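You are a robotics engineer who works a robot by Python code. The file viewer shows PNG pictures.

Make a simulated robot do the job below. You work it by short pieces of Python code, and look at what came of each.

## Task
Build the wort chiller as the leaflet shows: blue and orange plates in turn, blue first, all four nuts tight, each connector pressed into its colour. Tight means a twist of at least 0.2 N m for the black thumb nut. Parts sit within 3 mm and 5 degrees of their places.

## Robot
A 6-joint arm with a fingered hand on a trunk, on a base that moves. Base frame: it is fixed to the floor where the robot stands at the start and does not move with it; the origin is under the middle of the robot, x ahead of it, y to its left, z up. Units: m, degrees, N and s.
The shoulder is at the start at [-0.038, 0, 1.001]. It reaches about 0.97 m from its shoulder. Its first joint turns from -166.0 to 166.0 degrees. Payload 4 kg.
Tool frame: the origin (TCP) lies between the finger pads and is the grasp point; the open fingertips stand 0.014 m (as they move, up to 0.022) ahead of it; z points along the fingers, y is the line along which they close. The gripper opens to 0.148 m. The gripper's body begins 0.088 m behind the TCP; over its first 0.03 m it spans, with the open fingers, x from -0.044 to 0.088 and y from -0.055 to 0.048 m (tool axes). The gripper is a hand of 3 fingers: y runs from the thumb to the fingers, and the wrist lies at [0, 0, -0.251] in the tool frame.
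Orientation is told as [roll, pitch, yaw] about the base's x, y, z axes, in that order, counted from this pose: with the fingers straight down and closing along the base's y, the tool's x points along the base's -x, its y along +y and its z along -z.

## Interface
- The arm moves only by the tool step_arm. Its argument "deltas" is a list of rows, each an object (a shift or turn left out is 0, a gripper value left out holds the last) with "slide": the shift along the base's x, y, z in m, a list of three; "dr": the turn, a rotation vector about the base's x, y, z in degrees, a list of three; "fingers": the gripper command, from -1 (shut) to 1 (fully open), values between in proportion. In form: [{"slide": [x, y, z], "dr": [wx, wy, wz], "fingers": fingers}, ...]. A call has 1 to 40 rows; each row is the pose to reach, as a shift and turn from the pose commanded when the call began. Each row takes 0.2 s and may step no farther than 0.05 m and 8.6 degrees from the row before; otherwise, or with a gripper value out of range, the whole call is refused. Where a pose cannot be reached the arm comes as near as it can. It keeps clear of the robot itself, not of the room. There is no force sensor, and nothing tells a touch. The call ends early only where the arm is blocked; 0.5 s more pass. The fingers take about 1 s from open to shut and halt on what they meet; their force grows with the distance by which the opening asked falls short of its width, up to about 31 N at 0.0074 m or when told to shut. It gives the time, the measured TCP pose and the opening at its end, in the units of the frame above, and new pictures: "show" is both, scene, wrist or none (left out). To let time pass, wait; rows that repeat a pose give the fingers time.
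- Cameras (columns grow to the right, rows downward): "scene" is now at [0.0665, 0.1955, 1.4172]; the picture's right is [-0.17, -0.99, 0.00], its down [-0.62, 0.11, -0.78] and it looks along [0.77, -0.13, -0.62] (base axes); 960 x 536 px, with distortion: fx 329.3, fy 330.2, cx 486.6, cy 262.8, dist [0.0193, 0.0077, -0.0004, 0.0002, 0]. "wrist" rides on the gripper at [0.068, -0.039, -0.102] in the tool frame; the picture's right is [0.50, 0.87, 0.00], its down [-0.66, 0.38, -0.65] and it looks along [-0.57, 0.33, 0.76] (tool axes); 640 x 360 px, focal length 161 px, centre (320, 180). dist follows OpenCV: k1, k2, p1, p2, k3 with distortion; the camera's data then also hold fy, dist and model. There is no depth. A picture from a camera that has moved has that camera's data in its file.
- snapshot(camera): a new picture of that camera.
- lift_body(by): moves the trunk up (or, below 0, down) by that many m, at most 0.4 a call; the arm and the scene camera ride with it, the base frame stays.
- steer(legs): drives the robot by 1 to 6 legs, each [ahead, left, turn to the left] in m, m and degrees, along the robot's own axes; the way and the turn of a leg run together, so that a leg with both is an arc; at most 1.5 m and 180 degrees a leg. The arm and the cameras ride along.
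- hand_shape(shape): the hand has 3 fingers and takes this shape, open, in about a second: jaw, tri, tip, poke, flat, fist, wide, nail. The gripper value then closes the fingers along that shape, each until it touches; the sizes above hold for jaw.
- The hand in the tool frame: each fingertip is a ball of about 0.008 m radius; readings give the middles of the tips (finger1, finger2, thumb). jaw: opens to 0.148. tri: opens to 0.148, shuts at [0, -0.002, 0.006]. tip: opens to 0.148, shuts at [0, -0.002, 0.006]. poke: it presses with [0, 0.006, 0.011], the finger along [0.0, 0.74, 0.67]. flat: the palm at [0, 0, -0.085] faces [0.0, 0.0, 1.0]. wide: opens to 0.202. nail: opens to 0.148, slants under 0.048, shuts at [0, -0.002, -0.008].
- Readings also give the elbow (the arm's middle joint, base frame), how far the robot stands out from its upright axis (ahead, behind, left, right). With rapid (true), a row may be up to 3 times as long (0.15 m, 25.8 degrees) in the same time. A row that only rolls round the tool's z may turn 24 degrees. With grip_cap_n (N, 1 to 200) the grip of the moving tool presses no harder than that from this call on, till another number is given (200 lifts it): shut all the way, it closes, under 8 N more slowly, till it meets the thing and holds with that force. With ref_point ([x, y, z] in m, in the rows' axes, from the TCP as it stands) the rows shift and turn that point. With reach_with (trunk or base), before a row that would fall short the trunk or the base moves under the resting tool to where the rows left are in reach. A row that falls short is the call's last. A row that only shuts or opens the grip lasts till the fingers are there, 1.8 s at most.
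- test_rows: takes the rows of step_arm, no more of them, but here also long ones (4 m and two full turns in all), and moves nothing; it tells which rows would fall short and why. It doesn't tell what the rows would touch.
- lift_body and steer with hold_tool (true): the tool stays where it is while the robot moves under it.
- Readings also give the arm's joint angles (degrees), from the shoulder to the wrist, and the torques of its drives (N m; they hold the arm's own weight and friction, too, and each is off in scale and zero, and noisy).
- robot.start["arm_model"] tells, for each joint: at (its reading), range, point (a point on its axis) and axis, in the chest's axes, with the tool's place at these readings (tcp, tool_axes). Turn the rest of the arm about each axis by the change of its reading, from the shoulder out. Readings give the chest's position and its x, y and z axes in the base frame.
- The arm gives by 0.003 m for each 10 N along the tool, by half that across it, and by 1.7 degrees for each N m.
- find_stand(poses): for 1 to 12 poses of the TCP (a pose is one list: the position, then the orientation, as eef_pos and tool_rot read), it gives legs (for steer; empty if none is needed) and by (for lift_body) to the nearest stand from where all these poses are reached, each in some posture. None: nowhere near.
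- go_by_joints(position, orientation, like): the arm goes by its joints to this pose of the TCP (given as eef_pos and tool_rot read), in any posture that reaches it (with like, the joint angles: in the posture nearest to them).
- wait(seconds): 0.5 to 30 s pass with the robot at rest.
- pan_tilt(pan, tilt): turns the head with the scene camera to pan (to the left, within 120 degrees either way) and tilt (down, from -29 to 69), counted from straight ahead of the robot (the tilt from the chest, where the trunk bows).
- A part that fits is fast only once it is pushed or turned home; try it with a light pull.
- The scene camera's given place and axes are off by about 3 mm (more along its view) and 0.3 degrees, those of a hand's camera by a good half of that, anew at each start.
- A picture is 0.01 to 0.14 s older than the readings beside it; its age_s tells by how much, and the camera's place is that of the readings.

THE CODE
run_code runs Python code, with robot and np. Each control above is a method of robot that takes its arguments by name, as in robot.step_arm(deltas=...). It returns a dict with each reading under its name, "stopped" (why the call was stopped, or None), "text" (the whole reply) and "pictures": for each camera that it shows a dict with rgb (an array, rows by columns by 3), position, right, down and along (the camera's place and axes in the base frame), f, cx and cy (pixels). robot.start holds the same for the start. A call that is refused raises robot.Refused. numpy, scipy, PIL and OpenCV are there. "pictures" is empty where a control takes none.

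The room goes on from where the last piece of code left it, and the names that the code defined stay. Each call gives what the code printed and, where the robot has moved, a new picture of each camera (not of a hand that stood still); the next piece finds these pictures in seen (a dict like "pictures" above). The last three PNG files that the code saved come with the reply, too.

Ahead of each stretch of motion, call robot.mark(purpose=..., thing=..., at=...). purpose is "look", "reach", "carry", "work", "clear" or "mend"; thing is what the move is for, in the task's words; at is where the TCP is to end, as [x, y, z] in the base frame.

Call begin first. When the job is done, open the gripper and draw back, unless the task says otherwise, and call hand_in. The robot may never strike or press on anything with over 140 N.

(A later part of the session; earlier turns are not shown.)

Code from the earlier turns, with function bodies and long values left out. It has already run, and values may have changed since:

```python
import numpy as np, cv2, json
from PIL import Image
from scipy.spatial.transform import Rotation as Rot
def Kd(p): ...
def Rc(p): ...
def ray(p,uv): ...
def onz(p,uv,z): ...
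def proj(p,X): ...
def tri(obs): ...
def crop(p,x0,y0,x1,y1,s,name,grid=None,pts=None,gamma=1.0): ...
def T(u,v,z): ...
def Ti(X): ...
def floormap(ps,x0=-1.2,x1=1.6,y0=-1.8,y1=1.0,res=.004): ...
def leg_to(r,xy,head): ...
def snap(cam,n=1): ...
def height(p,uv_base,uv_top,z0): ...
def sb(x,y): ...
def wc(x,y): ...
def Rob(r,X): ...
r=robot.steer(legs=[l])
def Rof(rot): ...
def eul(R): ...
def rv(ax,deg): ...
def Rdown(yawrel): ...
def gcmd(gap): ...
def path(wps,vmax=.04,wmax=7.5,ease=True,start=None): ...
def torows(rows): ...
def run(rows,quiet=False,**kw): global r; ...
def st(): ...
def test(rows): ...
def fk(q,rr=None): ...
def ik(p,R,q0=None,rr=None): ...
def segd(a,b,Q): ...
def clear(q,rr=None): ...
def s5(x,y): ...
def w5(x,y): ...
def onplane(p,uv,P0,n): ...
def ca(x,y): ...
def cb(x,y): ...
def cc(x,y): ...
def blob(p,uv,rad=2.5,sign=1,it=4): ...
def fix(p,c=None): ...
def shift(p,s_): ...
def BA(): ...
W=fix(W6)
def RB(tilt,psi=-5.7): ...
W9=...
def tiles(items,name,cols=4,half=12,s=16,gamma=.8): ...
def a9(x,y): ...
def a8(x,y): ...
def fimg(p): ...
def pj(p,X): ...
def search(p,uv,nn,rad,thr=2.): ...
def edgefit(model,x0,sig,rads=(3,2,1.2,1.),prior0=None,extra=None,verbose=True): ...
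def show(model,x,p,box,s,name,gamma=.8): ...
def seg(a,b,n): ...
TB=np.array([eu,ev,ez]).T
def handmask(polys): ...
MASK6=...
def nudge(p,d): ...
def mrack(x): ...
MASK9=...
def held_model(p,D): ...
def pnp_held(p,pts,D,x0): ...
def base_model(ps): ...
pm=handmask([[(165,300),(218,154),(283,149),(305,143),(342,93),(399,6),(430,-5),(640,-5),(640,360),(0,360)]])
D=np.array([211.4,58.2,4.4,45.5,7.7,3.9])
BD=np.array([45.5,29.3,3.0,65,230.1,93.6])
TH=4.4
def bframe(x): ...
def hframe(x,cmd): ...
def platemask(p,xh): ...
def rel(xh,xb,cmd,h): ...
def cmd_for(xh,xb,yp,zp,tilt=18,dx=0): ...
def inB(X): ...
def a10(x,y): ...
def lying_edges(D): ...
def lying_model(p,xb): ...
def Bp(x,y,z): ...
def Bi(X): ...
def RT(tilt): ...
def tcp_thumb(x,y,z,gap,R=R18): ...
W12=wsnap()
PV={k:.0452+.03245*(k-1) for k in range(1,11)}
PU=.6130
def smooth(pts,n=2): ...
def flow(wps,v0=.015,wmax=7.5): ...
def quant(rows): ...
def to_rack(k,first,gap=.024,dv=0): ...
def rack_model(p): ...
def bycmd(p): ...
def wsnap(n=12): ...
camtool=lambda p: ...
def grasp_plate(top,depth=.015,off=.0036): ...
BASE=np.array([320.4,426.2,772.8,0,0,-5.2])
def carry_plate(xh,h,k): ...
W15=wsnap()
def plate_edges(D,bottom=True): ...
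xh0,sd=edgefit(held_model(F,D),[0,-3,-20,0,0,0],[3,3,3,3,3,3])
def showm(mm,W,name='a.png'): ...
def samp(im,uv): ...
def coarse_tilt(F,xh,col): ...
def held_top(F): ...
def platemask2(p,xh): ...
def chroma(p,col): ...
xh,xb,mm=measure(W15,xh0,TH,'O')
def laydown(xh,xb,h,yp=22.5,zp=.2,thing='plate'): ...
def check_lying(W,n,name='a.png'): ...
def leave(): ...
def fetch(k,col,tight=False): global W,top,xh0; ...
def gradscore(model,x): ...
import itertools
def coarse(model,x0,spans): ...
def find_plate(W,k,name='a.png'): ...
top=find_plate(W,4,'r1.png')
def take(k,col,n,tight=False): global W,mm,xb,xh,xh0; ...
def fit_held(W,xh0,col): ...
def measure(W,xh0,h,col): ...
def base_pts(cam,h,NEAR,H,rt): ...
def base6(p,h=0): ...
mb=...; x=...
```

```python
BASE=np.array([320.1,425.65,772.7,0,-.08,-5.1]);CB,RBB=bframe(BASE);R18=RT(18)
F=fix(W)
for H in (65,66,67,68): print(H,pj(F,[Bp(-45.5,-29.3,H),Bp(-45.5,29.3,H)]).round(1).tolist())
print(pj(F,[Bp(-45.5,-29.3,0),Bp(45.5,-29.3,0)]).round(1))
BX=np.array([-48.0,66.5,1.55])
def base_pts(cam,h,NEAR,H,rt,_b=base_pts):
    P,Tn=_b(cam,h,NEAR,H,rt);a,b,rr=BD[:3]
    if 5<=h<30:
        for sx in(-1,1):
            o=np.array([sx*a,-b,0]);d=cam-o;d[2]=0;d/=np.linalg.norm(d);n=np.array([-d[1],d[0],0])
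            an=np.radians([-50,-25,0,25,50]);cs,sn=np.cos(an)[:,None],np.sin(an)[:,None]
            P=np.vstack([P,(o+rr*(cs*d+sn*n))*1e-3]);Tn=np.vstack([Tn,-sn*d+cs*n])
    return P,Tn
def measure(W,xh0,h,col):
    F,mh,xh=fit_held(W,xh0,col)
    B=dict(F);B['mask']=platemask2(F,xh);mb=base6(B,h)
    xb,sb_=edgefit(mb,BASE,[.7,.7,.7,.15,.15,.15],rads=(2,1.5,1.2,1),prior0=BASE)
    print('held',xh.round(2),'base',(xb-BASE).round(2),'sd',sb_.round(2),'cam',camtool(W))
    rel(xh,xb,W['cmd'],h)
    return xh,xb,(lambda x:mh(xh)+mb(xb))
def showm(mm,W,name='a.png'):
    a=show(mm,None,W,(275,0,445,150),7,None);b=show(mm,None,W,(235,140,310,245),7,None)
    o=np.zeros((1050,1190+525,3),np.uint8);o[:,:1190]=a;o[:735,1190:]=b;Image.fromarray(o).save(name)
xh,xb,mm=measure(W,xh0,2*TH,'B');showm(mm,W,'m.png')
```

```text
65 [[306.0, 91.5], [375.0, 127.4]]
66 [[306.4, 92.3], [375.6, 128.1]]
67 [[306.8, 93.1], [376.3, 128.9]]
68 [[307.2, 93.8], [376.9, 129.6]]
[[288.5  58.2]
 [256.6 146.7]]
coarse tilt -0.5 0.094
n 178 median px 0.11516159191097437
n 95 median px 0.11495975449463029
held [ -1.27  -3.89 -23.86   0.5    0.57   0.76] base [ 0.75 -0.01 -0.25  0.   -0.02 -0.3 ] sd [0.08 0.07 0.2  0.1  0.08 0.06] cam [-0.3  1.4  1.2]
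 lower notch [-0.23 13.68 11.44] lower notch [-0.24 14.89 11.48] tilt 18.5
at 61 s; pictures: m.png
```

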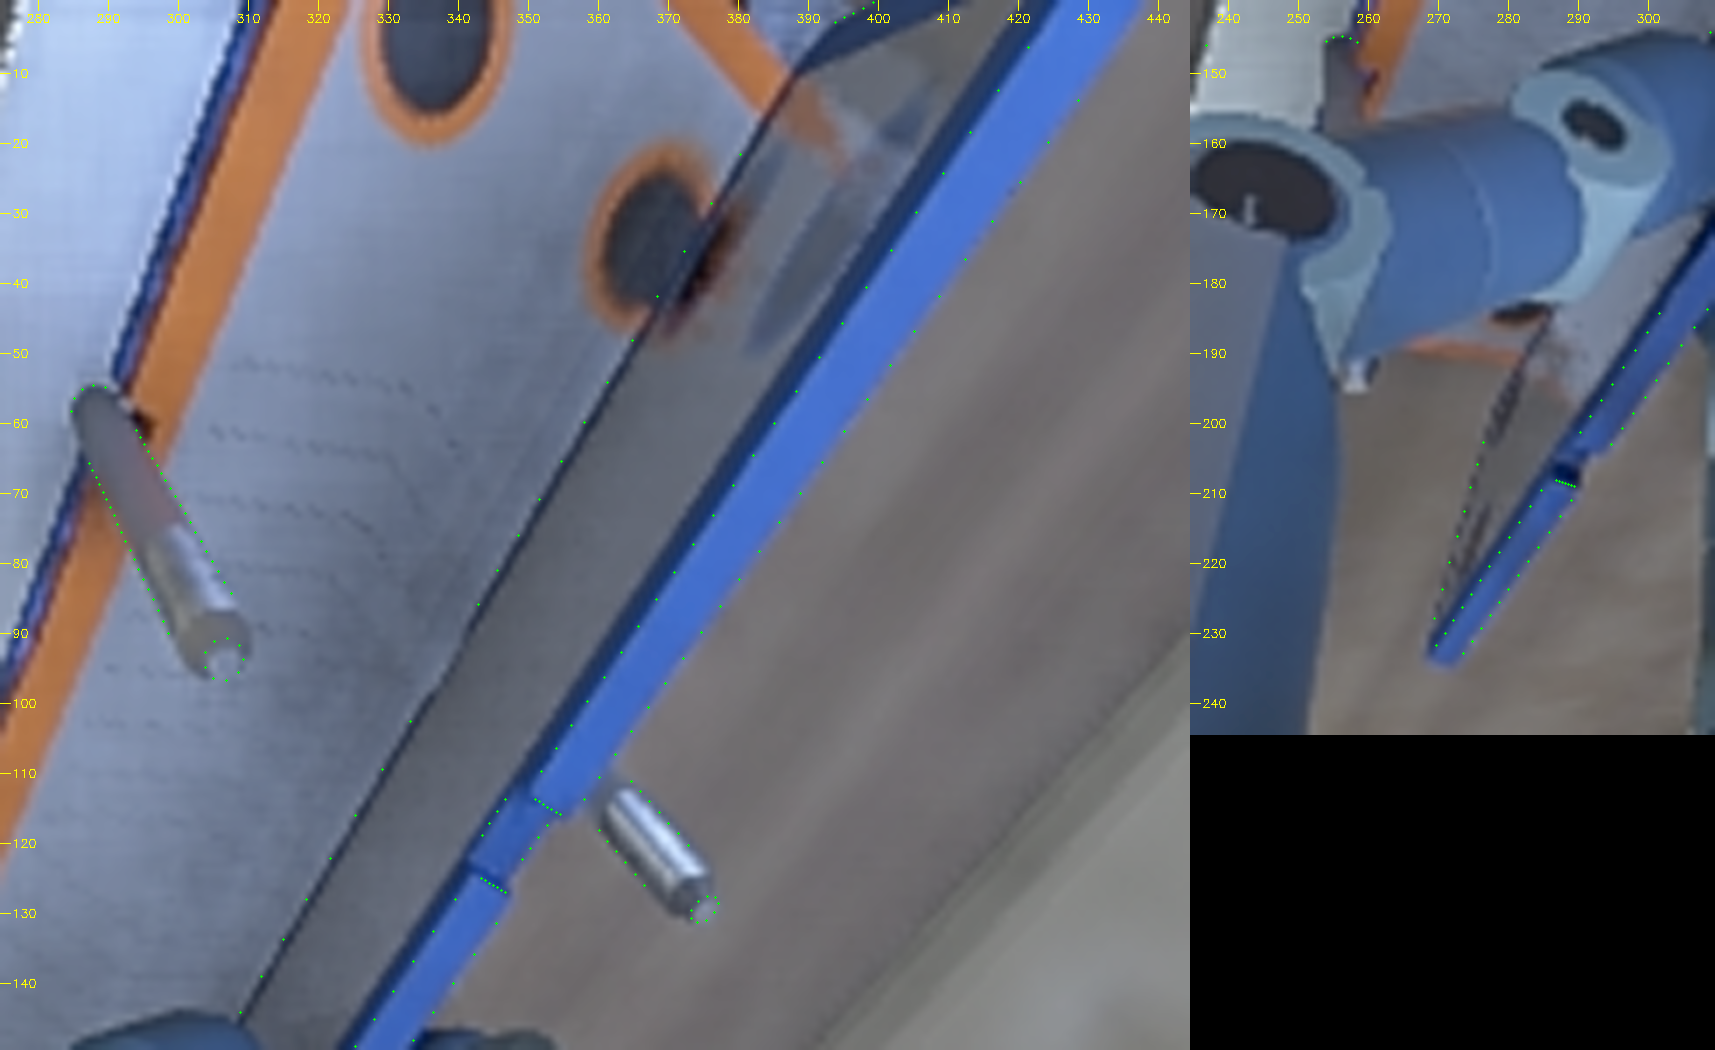

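```python
def laydown(xh,xb,h,yp=22.5,zp=.2,thing='plate'):
    cb_,Rb=bframe(xb)
    tilt=18+float(np.clip(xh[3],-4,6))
    p2,R2=cmd_for(xh,xb,yp,h+zp,tilt)
    pm_,_=cmd_for(xh,xb,yp-1,h+2.5,tilt)
    rows=[(pm_,R2,-1.),(p2,R2,-1.),(p2,R2,gcmd(.016))]
    x0=(Rb.T@(p2-cb_))[0]
    def th(y,z,gap): return (cb_+Rb@np.array([x0,y*1e-3,(z+h)*1e-3])-R2@np.array([0,-(gap/2+.008),.006]),R2,gcmd(gap))
    rows+=[th(-10,36,.022),th(-20,29,.028),th(-28,21,.034),th(-34,14,.04),th(-40,9,.044)]
    robot.mark(purpose="carry",thing=thing,at=list(rows[-1][0]))
    run(rows,quiet=True)
def put(col,n):
    global W
    assert abs(xh[0])<5 and r['finger_gap']>.0008
    laydown(xh,xb,(n-1)*TH,thing=("blue" if col=='B' else "orange")+" plate")
    W=wsnap(6);check_lying(W,n,'l.png')
def check_lying(W,n,name='a.png'):
    F=fix(W);F['mask']=MASK6;ml=lying_model(F,BASE)
    x0=np.array([0,0,(n-.5)*TH,0,0,0.])
    x,sd=edgefit(ml,x0,[1,1,1.5,1,.3,.5],rads=(2,1.2,1));print('lying',(x-x0).round(2))
    show(ml,x0,W,(230,0,470,240),4,name)
put('B',3)
```

```text
n 98 median px 0.21870456207822928
lying [ 1.04  0.86 -0.56  1.93  0.95  0.71]
at 64 s; pictures: scene, wrist, l.png
```

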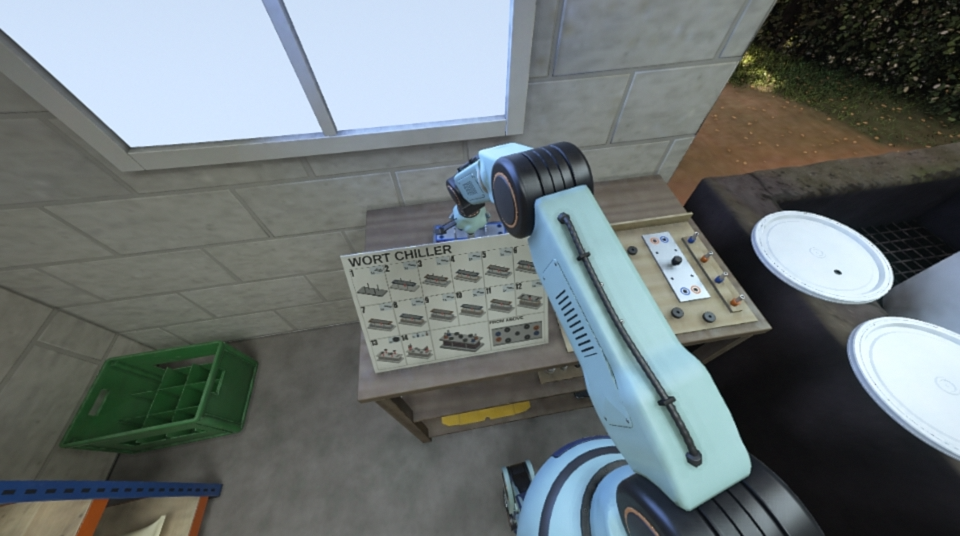

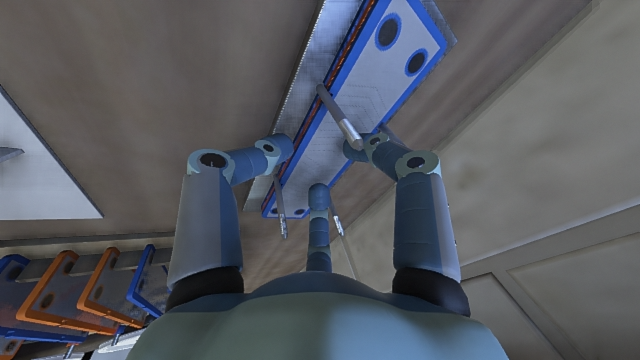

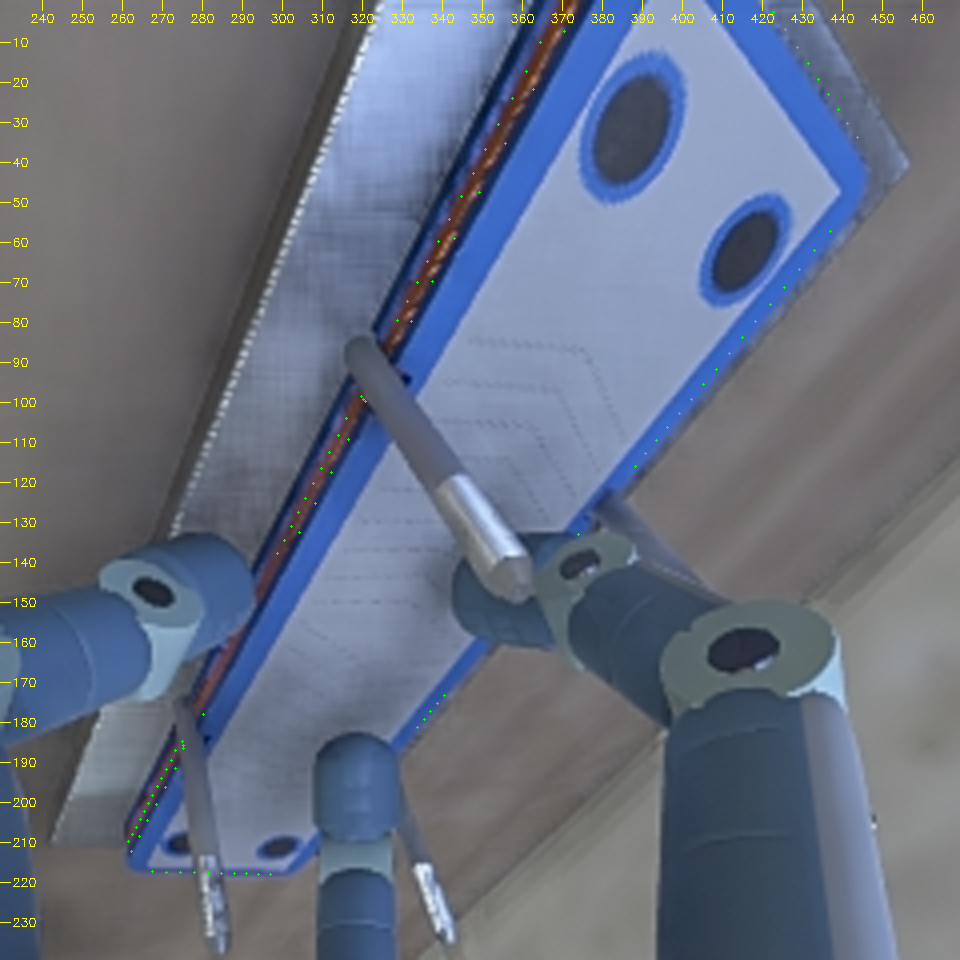

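```python
def fetch(k,col,tight=False):
    global W,top,xh0
    gap=.018 if tight else .024
    ph,rows=to_rack(k,leave(),gap=gap)
    robot.mark(purpose="reach",thing=("blue" if col=='B' else "orange")+" plate",at=list(ph-[0,0,.032]))
    run(rows,quiet=True)
    W=wsnap(8);top=find_plate(W,k,'rack.png')
    assert abs(top[1]-PV[k])<.0035 and abs(top[0]-PU)<.003 and abs(top[2]-.823)<.004
def check_lying(W,n,name='a.png'):
    F=fix(W);F['mask']=MASK6;ml=lying_model(F,BASE)
    x0=np.array([0,0,(n-.5)*TH,0,0,0.])
    x=coarse(ml,x0,{0:np.arange(-1.5,1.6,.5),1:np.arange(-2,2.1,.5),5:np.arange(-.6,.7,.3)})
    x,sd=edgefit(ml,x,[1,1,1.5,1,.3,.5],rads=(1.2,1));print('lying',(x-x0).round(2))
    show(ml,x,W,(230,0,470,240),4,name)
check_lying(W,3,None)
fetch(3,'O');take(3,'O',4)
```

```text
n 106 median px 0.12237118691912369
lying [ 0.65  1.35  0.02 -0.09 -0.07 -0.46]
n 197 median px 0.11747873660230307
plate 3 [613.09 110.29 793.41  -0.44  -0.18   0.09] top [0.613  0.1105 0.8225] cam [0.4 0.6 0.7]
t 69.9 uvz [0.6119 0.115  0.8132] err mm [-1.4  1.2 -0.6] deg [ 0.1  0.2 -0.2] gap 0.0048 
  J [21.8, 40.6, 0.0, 118.2, 8.5, 16.1, -29.8] tq [0.2, -13.01, -0.3, -3.15, -0.01, -0.1, -0.11] 
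  tips [[0.0065, 0.0045, 0.0062], [-0.007, 0.0042, 0.0047], [-0.0002, -0.0133, 0.0069]]
n 181 median px 0.10903614735320476
at rack [  0.87  -4.02 -19.13  -0.36  -0.1    0.23]
t 74.6 uvz [0.3183 0.431  0.8439] err mm [-1.3  0.7 -0.3] deg [-0.2 -0.1 -0.1] gap 0.005 
  J [-12.6, 60.5, 0.0, 62.8, -11.5, 34.6, 26.0] tq [-0.72, -18.29, -0.33, -6.41, -0.12, -0.42, -0.05] 
  tips [[0.0066, 0.0038, 0.0059], [-0.0059, 0.004, 0.0049], [-0.0002, -0.0117, 0.0054]]
coarse tilt 1.5 0.093
n 184 median px 0.11554713397635238
n 89 median px 0.1485973230713632
held [  0.5   -3.1  -18.57   1.94   1.49   0.32] base [ 1.45  0.1  -0.42  0.1   0.07 -0.2 ] sd [0.07 0.07 0.19 0.1  0.08 0.06] cam [-1.8  2.4  0.5]
 lower notch [-2.68 14.38 13.11] lower notch [-2.72 15.66 10.88] tilt 19.9
at 75 s; pictures: scene, wrist, rack.png, m.png
```

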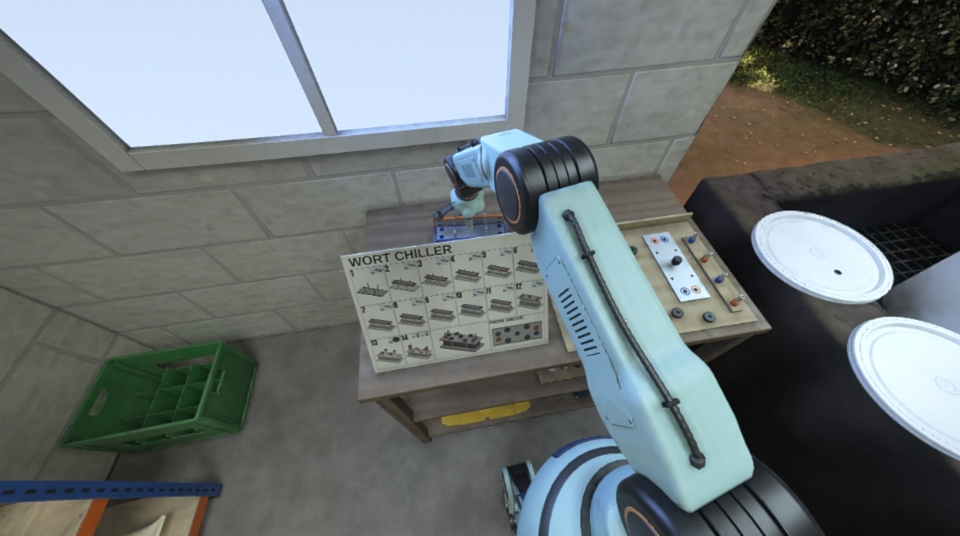

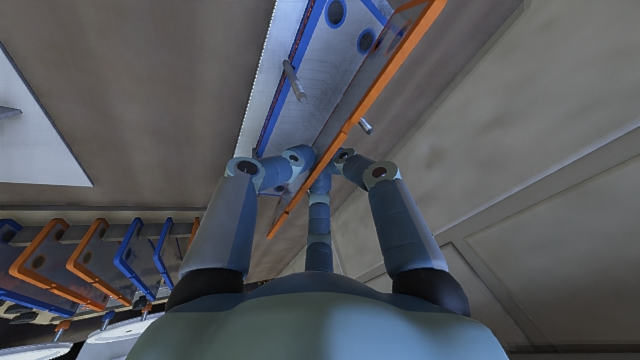

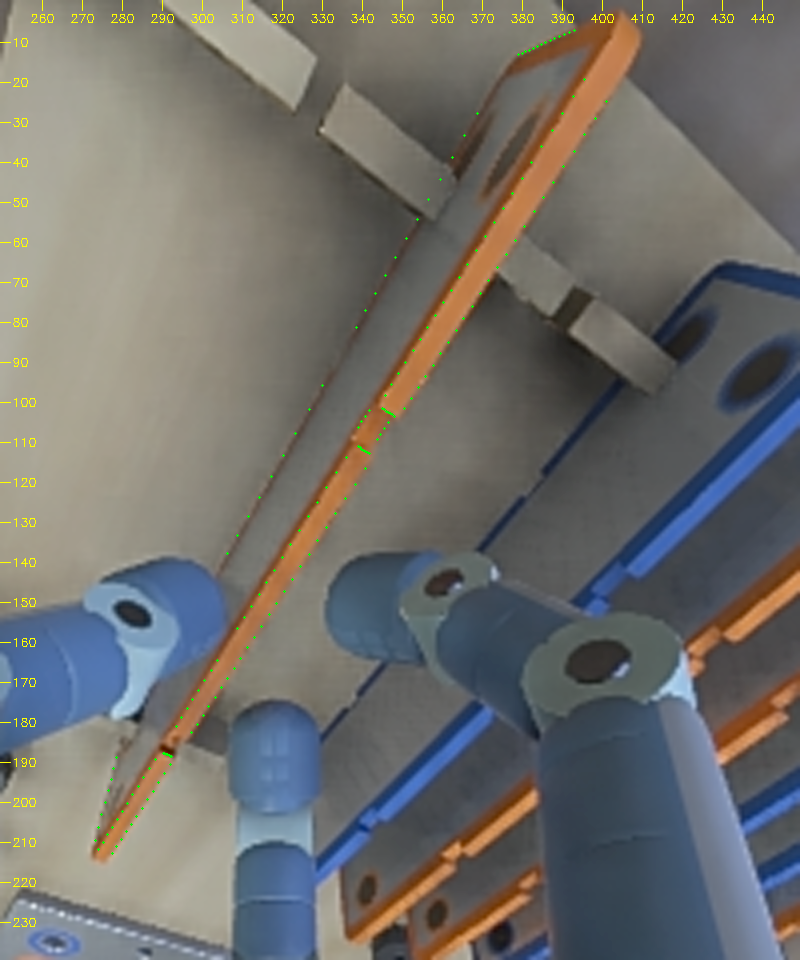

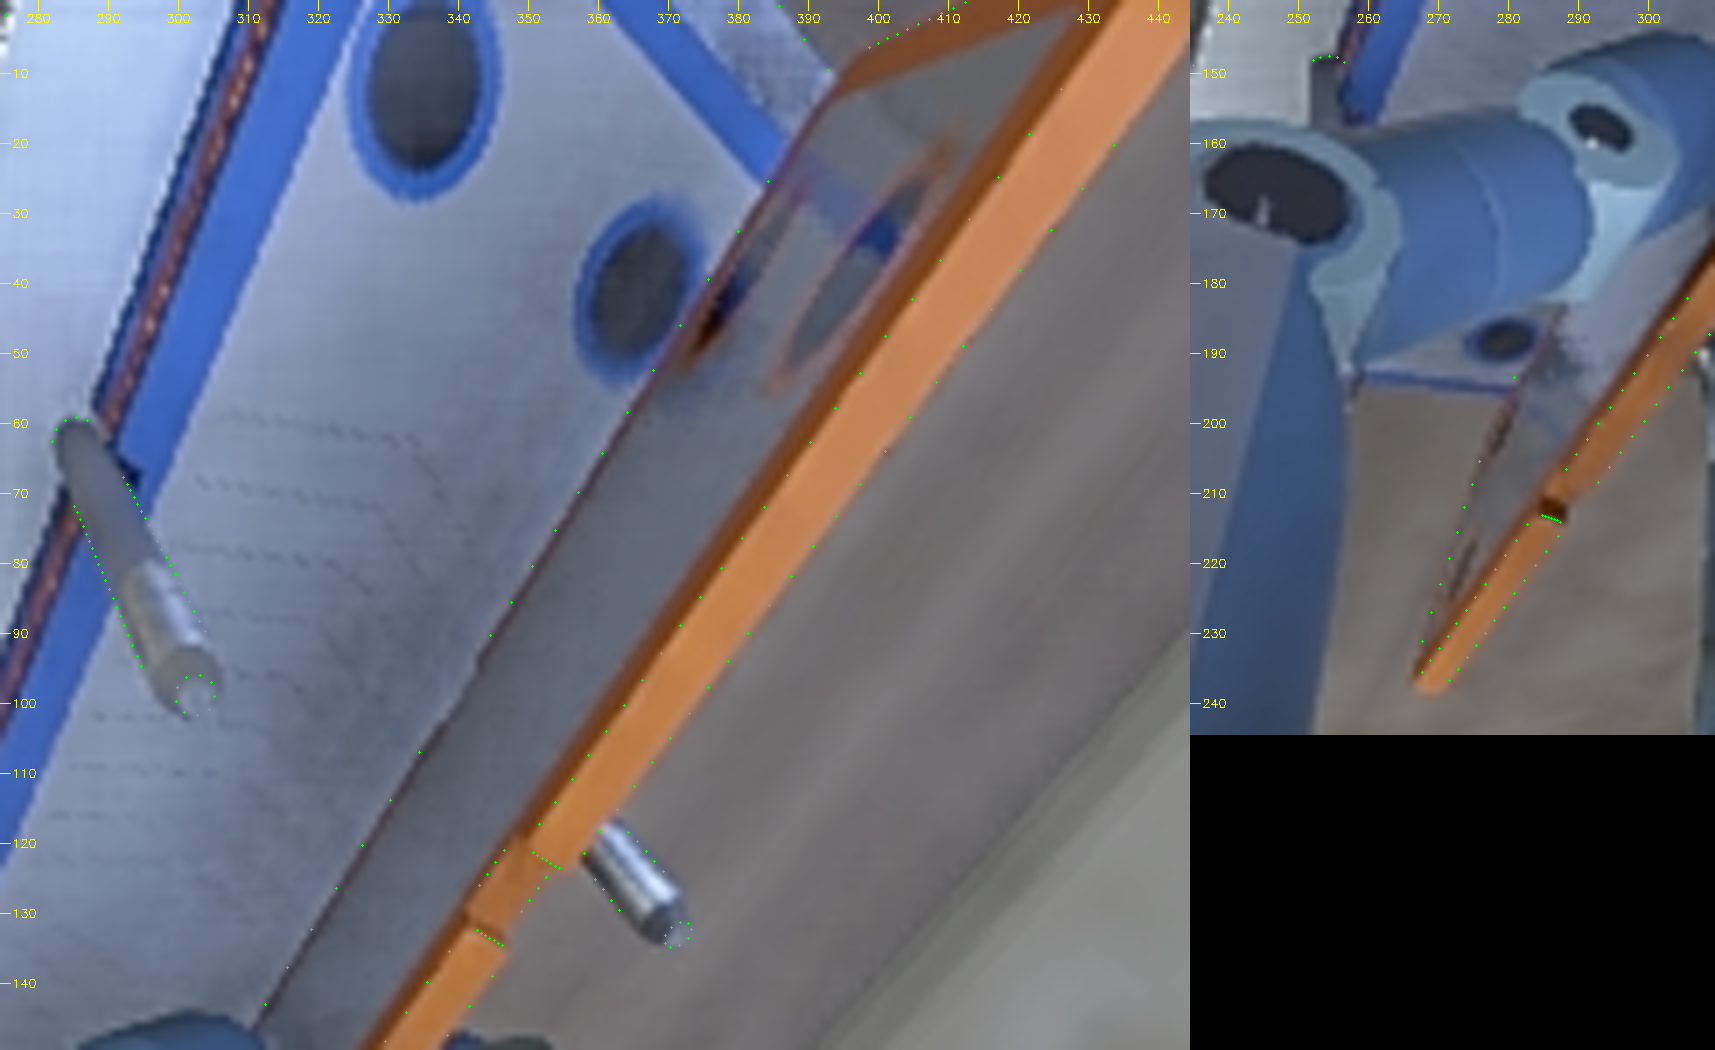

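```python
xb=BASE+.7*(xb-BASE);put('O',4)
F=fix(W);F['mask']=MASK6;mb=base6(F,4*TH);x,sd=edgefit(mb,BASE,[.7,.7,.7,.15,.15,.15],rads=(2,1.5,1.2,1));print((x-BASE).round(2));st()
```

```text
n 102 median px 0.0853530065945911
lying [ 0.03  1.03  0.4   0.37  0.11 -0.18]
n 143 median px 0.1662713545634837
[ 0.79  0.69  0.12 -0.04  0.06 -0.18]
t 77.3 uvz [0.3187 0.4129 0.81  ] err mm [-0.2  0.4  0.4] deg [ 0.   0.  -0.2] gap 0.0448 
  J [-13.4, 61.8, 0.0, 67.0, -17.0, 30.0, 32.6] tq [-0.67, -17.63, -0.37, -6.19, -0.04, -0.23, -0.14] 
  tips [[0.0264, 0.0144, 0.0059], [-0.026, 0.0149, 0.0064], [0.0002, -0.0296, 0.0057]]
at 77 s; pictures: scene, wrist, l.png
```

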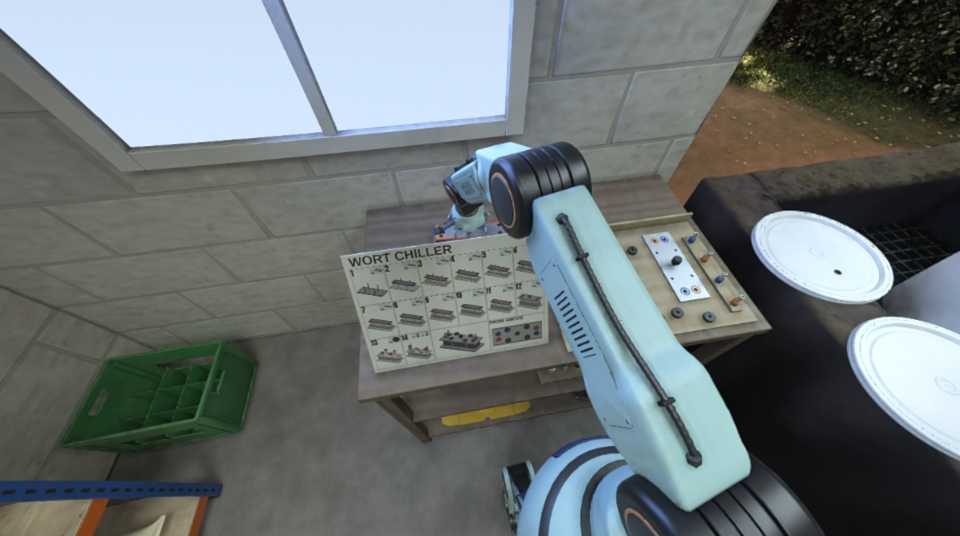

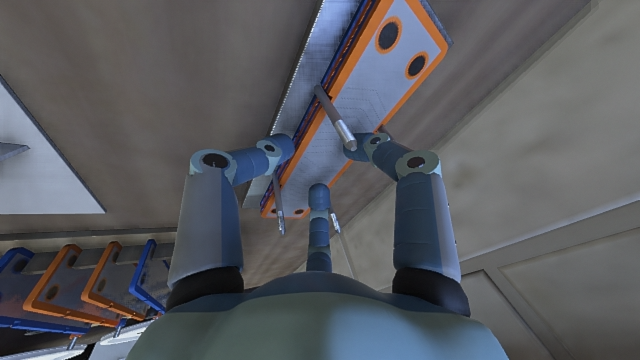

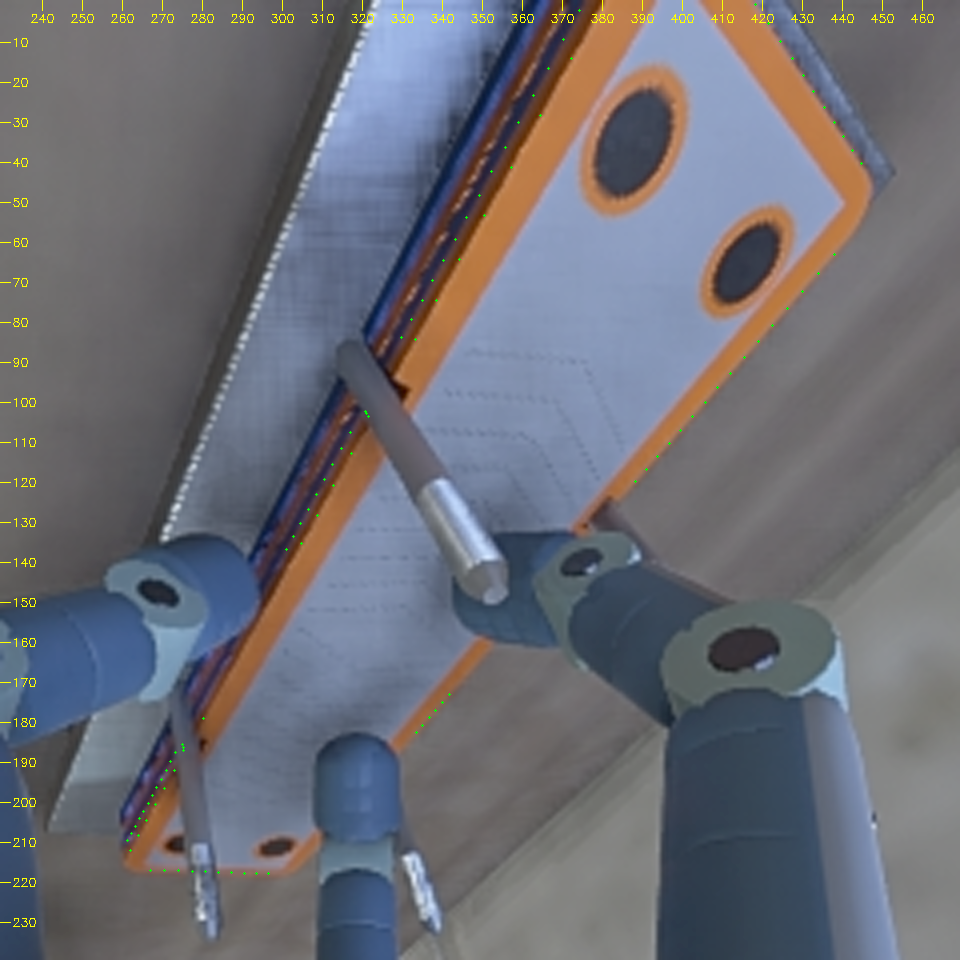

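```python
BASE=np.array([320.8,425.85,772.6,0,-.05,-5.25]);CB,RBB=bframe(BASE);R18=RT(18)
fetch(5,'B');take(5,'B',5)
```

```text
n 194 median px 0.12143350068869643
plate 5 [613.82 172.7  794.17  -0.66  -0.21   0.07] top [0.6137 0.173  0.8233] cam [-0.4  1.7 -0.1]
t 82.7 uvz [0.6132 0.1778 0.8116] err mm [-0.4  0.3 -2.5] deg [ 0.2  0.1 -0.2] gap 0.0041 
  J [19.0, 44.6, 0.0, 106.4, 5.1, 23.6, -23.5] tq [0.25, -14.14, -0.32, -3.97, -0.02, -0.08, -0.13] 
  tips [[0.0066, 0.0041, 0.0062], [-0.0092, 0.0054, 0.0056], [0.0005, -0.013, 0.0059]]
n 186 median px 0.11096964645465318
at rack [  0.97  -3.8  -18.58  -0.28  -0.03   0.07]
t 87.2 uvz [0.3199 0.4323 0.8486] err mm [-0.4  1.6  0.6] deg [ 0.2  0.3 -0.1] gap 0.004 
  J [-12.5, 59.9, 0.0, 63.5, -11.5, 34.1, 26.1] tq [-0.8, -17.97, -0.29, -6.84, -0.07, -0.46, -0.08] 
  tips [[0.0056, 0.0051, 0.0055], [-0.006, 0.0058, 0.0048], [0.0001, -0.0106, 0.006]]
coarse tilt 2.0 0.058
n 185 median px 0.12111340216798952
n 91 median px 0.1388964430808976
held [  0.49  -2.03 -18.19   2.55   1.21   0.14] base [ 0.68 -0.02 -0.06 -0.18  0.02 -0.1 ] sd [0.07 0.08 0.19 0.09 0.07 0.06] cam [-0.8  0.6  0.8]
 lower notch [-1.81 15.97 12.87] lower notch [-1.83 16.89 11.08] tilt 20.8
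at 87 s; pictures: scene, wrist, rack.png, m.png
```

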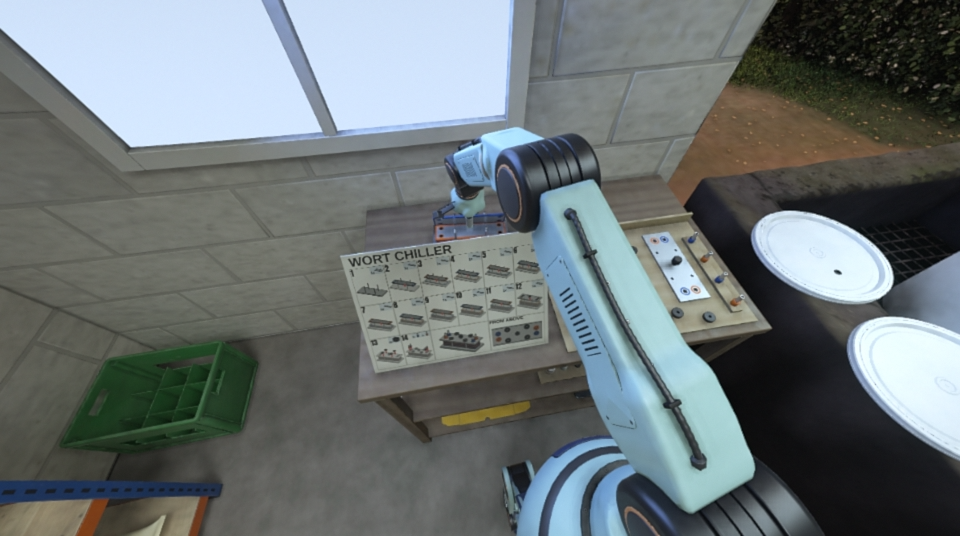

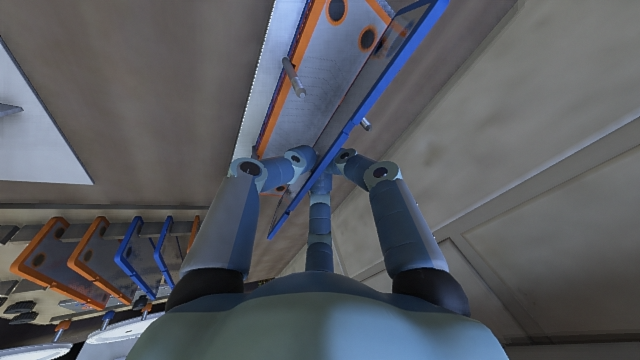

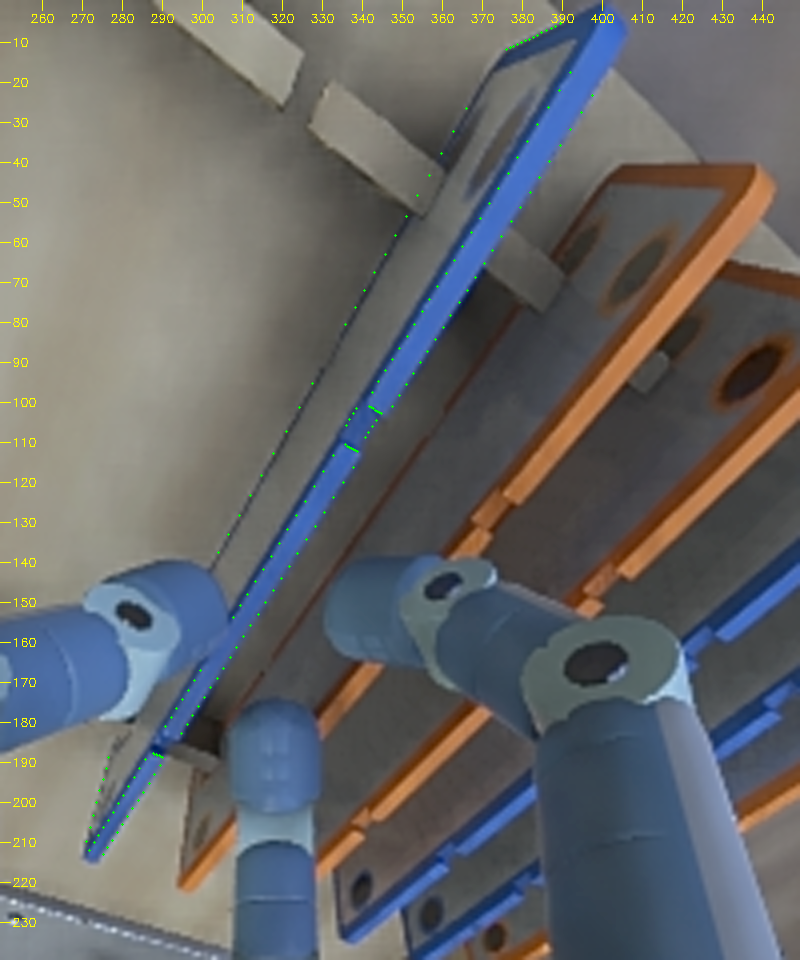

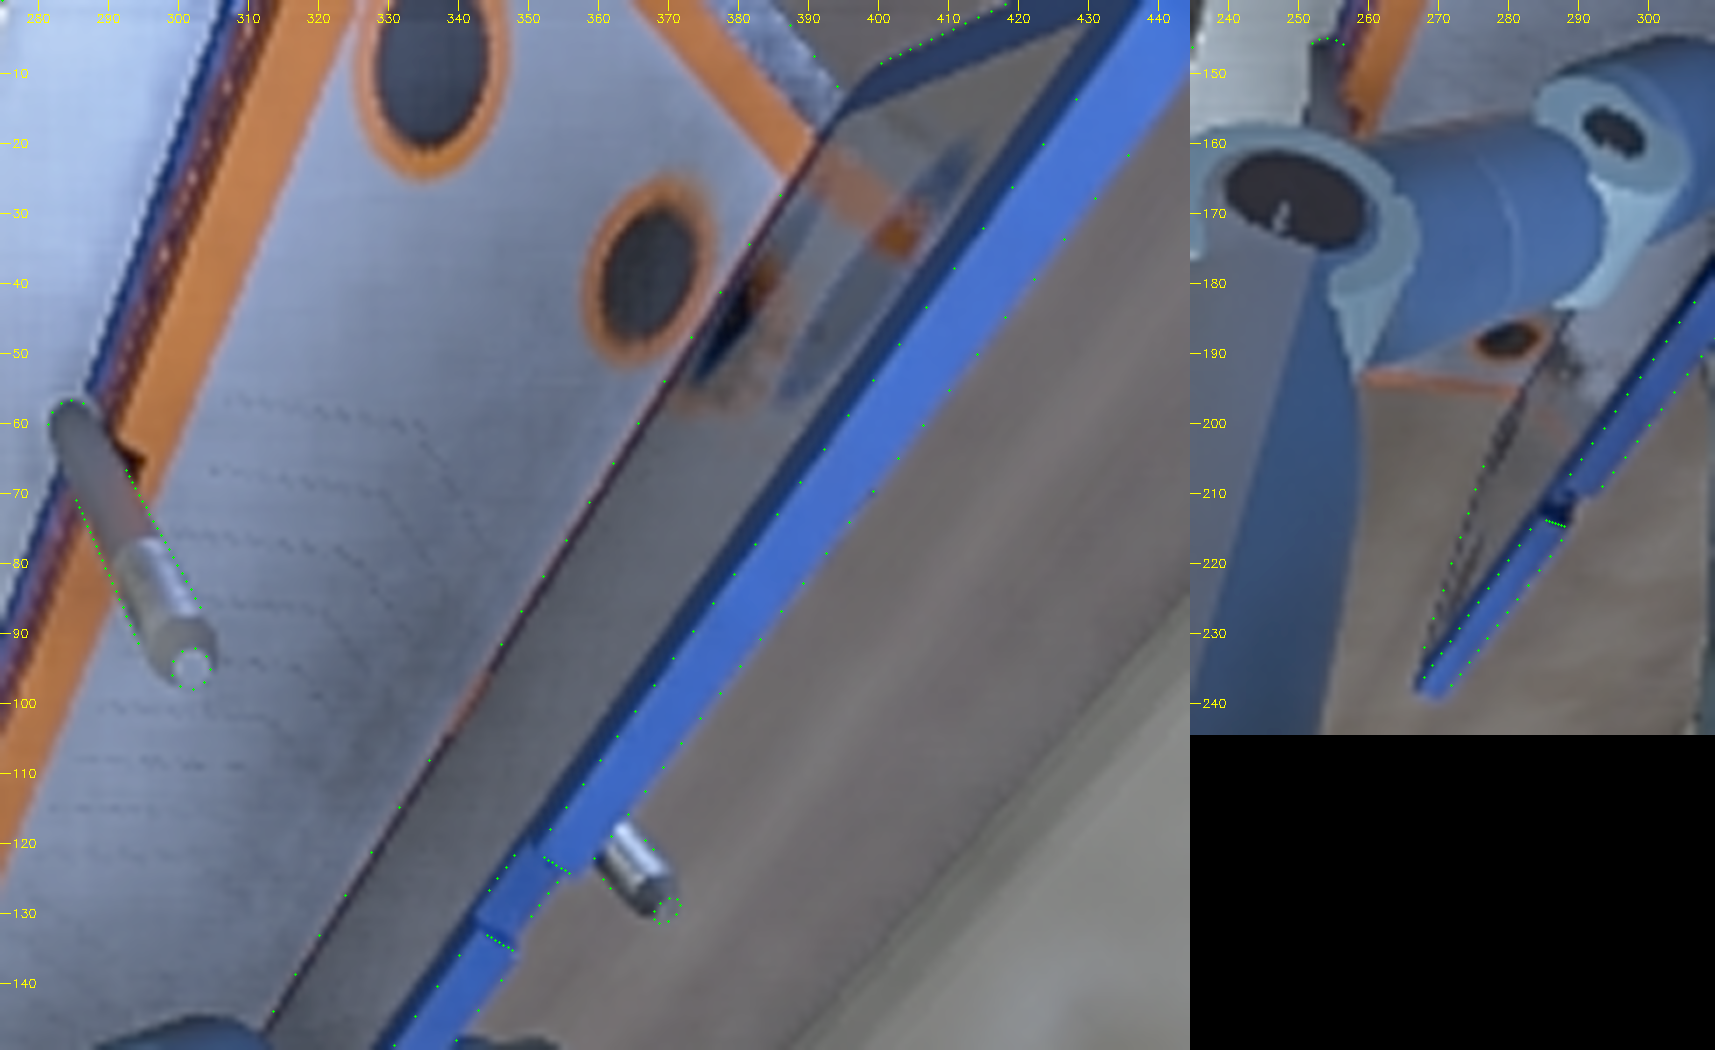

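```python
def check_lying(W,n,name='a.png'):
    F=fix(W);F['mask']=MASK6;ml=lying_model(F,BASE)
    x0=np.array([0,0,(n-.5)*TH,0,0,0.])
    x=coarse(ml,x0,{0:np.arange(-1.5,1.6,.5),1:np.arange(-2,2.1,.5),5:np.arange(-.6,.7,.3)})
    x,sd=edgefit(ml,x,[1,1,1.5,1,.3,.5],rads=(1.2,1));print('lying',(x-x0).round(2))
    show(ml,x,W,(230,0,470,240),4,name)
    # the top plate's rim must show its colour where a flat plate has it
    cb_,Rb=bframe(BASE);pts=np.array([[xx,yy,n*TH] for xx in np.arange(-95,-55,4) for yy in(-26,26.5)]+[[-103,yy,n*TH] for yy in np.arange(0,22,4)])+[x[0],x[1],0]
    f=F['f32'];c=samp(((f[...,0]-f[...,2])/(f.sum(2)+30)).astype(np.float32),pj(F,cb_+pts@Rb.T*1e-3))*(1 if n%2==0 else -1)
    print('rim colour',np.sort(c)[[0,3,len(c)//2]].round(2));return np.sort(c)[3]>.15 and abs(x[2]-x0[2])<1.5 and abs(x[3])<2
def put(col,n):
    global W
    assert abs(xh[0])<5 and r['finger_gap']>.0008
    laydown(xh,BASE+.7*(xb-BASE),(n-1)*TH,thing=("blue" if col=='B' else "orange")+" plate")
    W=wsnap(6);return check_lying(W,n,'l.png')
if put('B',5):
    fetch(6,'O');take(6,'O',6)
```

```text
n 103 median px 0.15340662085169457
lying [-1.36  1.27  0.27 -0.32  0.19 -0.09]
rim colour [0.41 0.41 0.43]
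n 192 median px 0.11721682776407871
plate 6 [612.65 204.52 793.14  -0.46  -0.05  -0.18] top [0.6126 0.2048 0.8222] cam [-0.1  1.   1.5]
t 95.3 uvz [0.6141 0.2091 0.8134] err mm [ 1.  -0.4 -0.2] deg [0.1 0.1 0.1] gap 0.0047 
  J [18.0, 47.0, 0.0, 99.6, 3.9, 28.0, -21.5] tq [0.16, -15.02, -0.34, -4.62, -0.01, -0.13, -0.11] 
  tips [[0.0069, 0.0048, 0.0063], [-0.0082, 0.0049, 0.0066], [-0.0003, -0.0118, 0.0063]]
n 181 median px 0.12613869646986017
at rack [ -0.35  -2.98 -18.88  -0.31   0.08  -0.12]
t 99.6 uvz [0.3218 0.43   0.8515] err mm [ 0.4 -0.4 -1.2] deg [0.  0.1 0.1] gap 0.005 
  J [-12.3, 59.4, 0.0, 63.7, -11.5, 34.7, 25.5] tq [-0.61, -18.58, -0.31, -6.58, -0.02, -0.45, -0.14] 
  tips [[0.0067, 0.0039, 0.0057], [-0.0059, 0.0045, 0.005], [-0.0003, -0.0118, 0.0063]]
coarse tilt 3.25 0.094
n 185 median px 0.11428813122341805
n 77 median px 0.23014491198083625
held [ -0.07  -2.62 -18.93   3.25   0.05   0.47] base [ 0.83  0.66 -1.68  0.23 -0.12  0.05] sd [0.07 0.08 0.21 0.1  0.07 0.07] cam [-0.6 -0.2 -0.6]
 lower notch [-0.37 15.5  12.9 ] lower notch [-0.38 16.3  13.06] tilt 21.0
at 100 s; pictures: scene, wrist, l.png, rack.png, m.png
```

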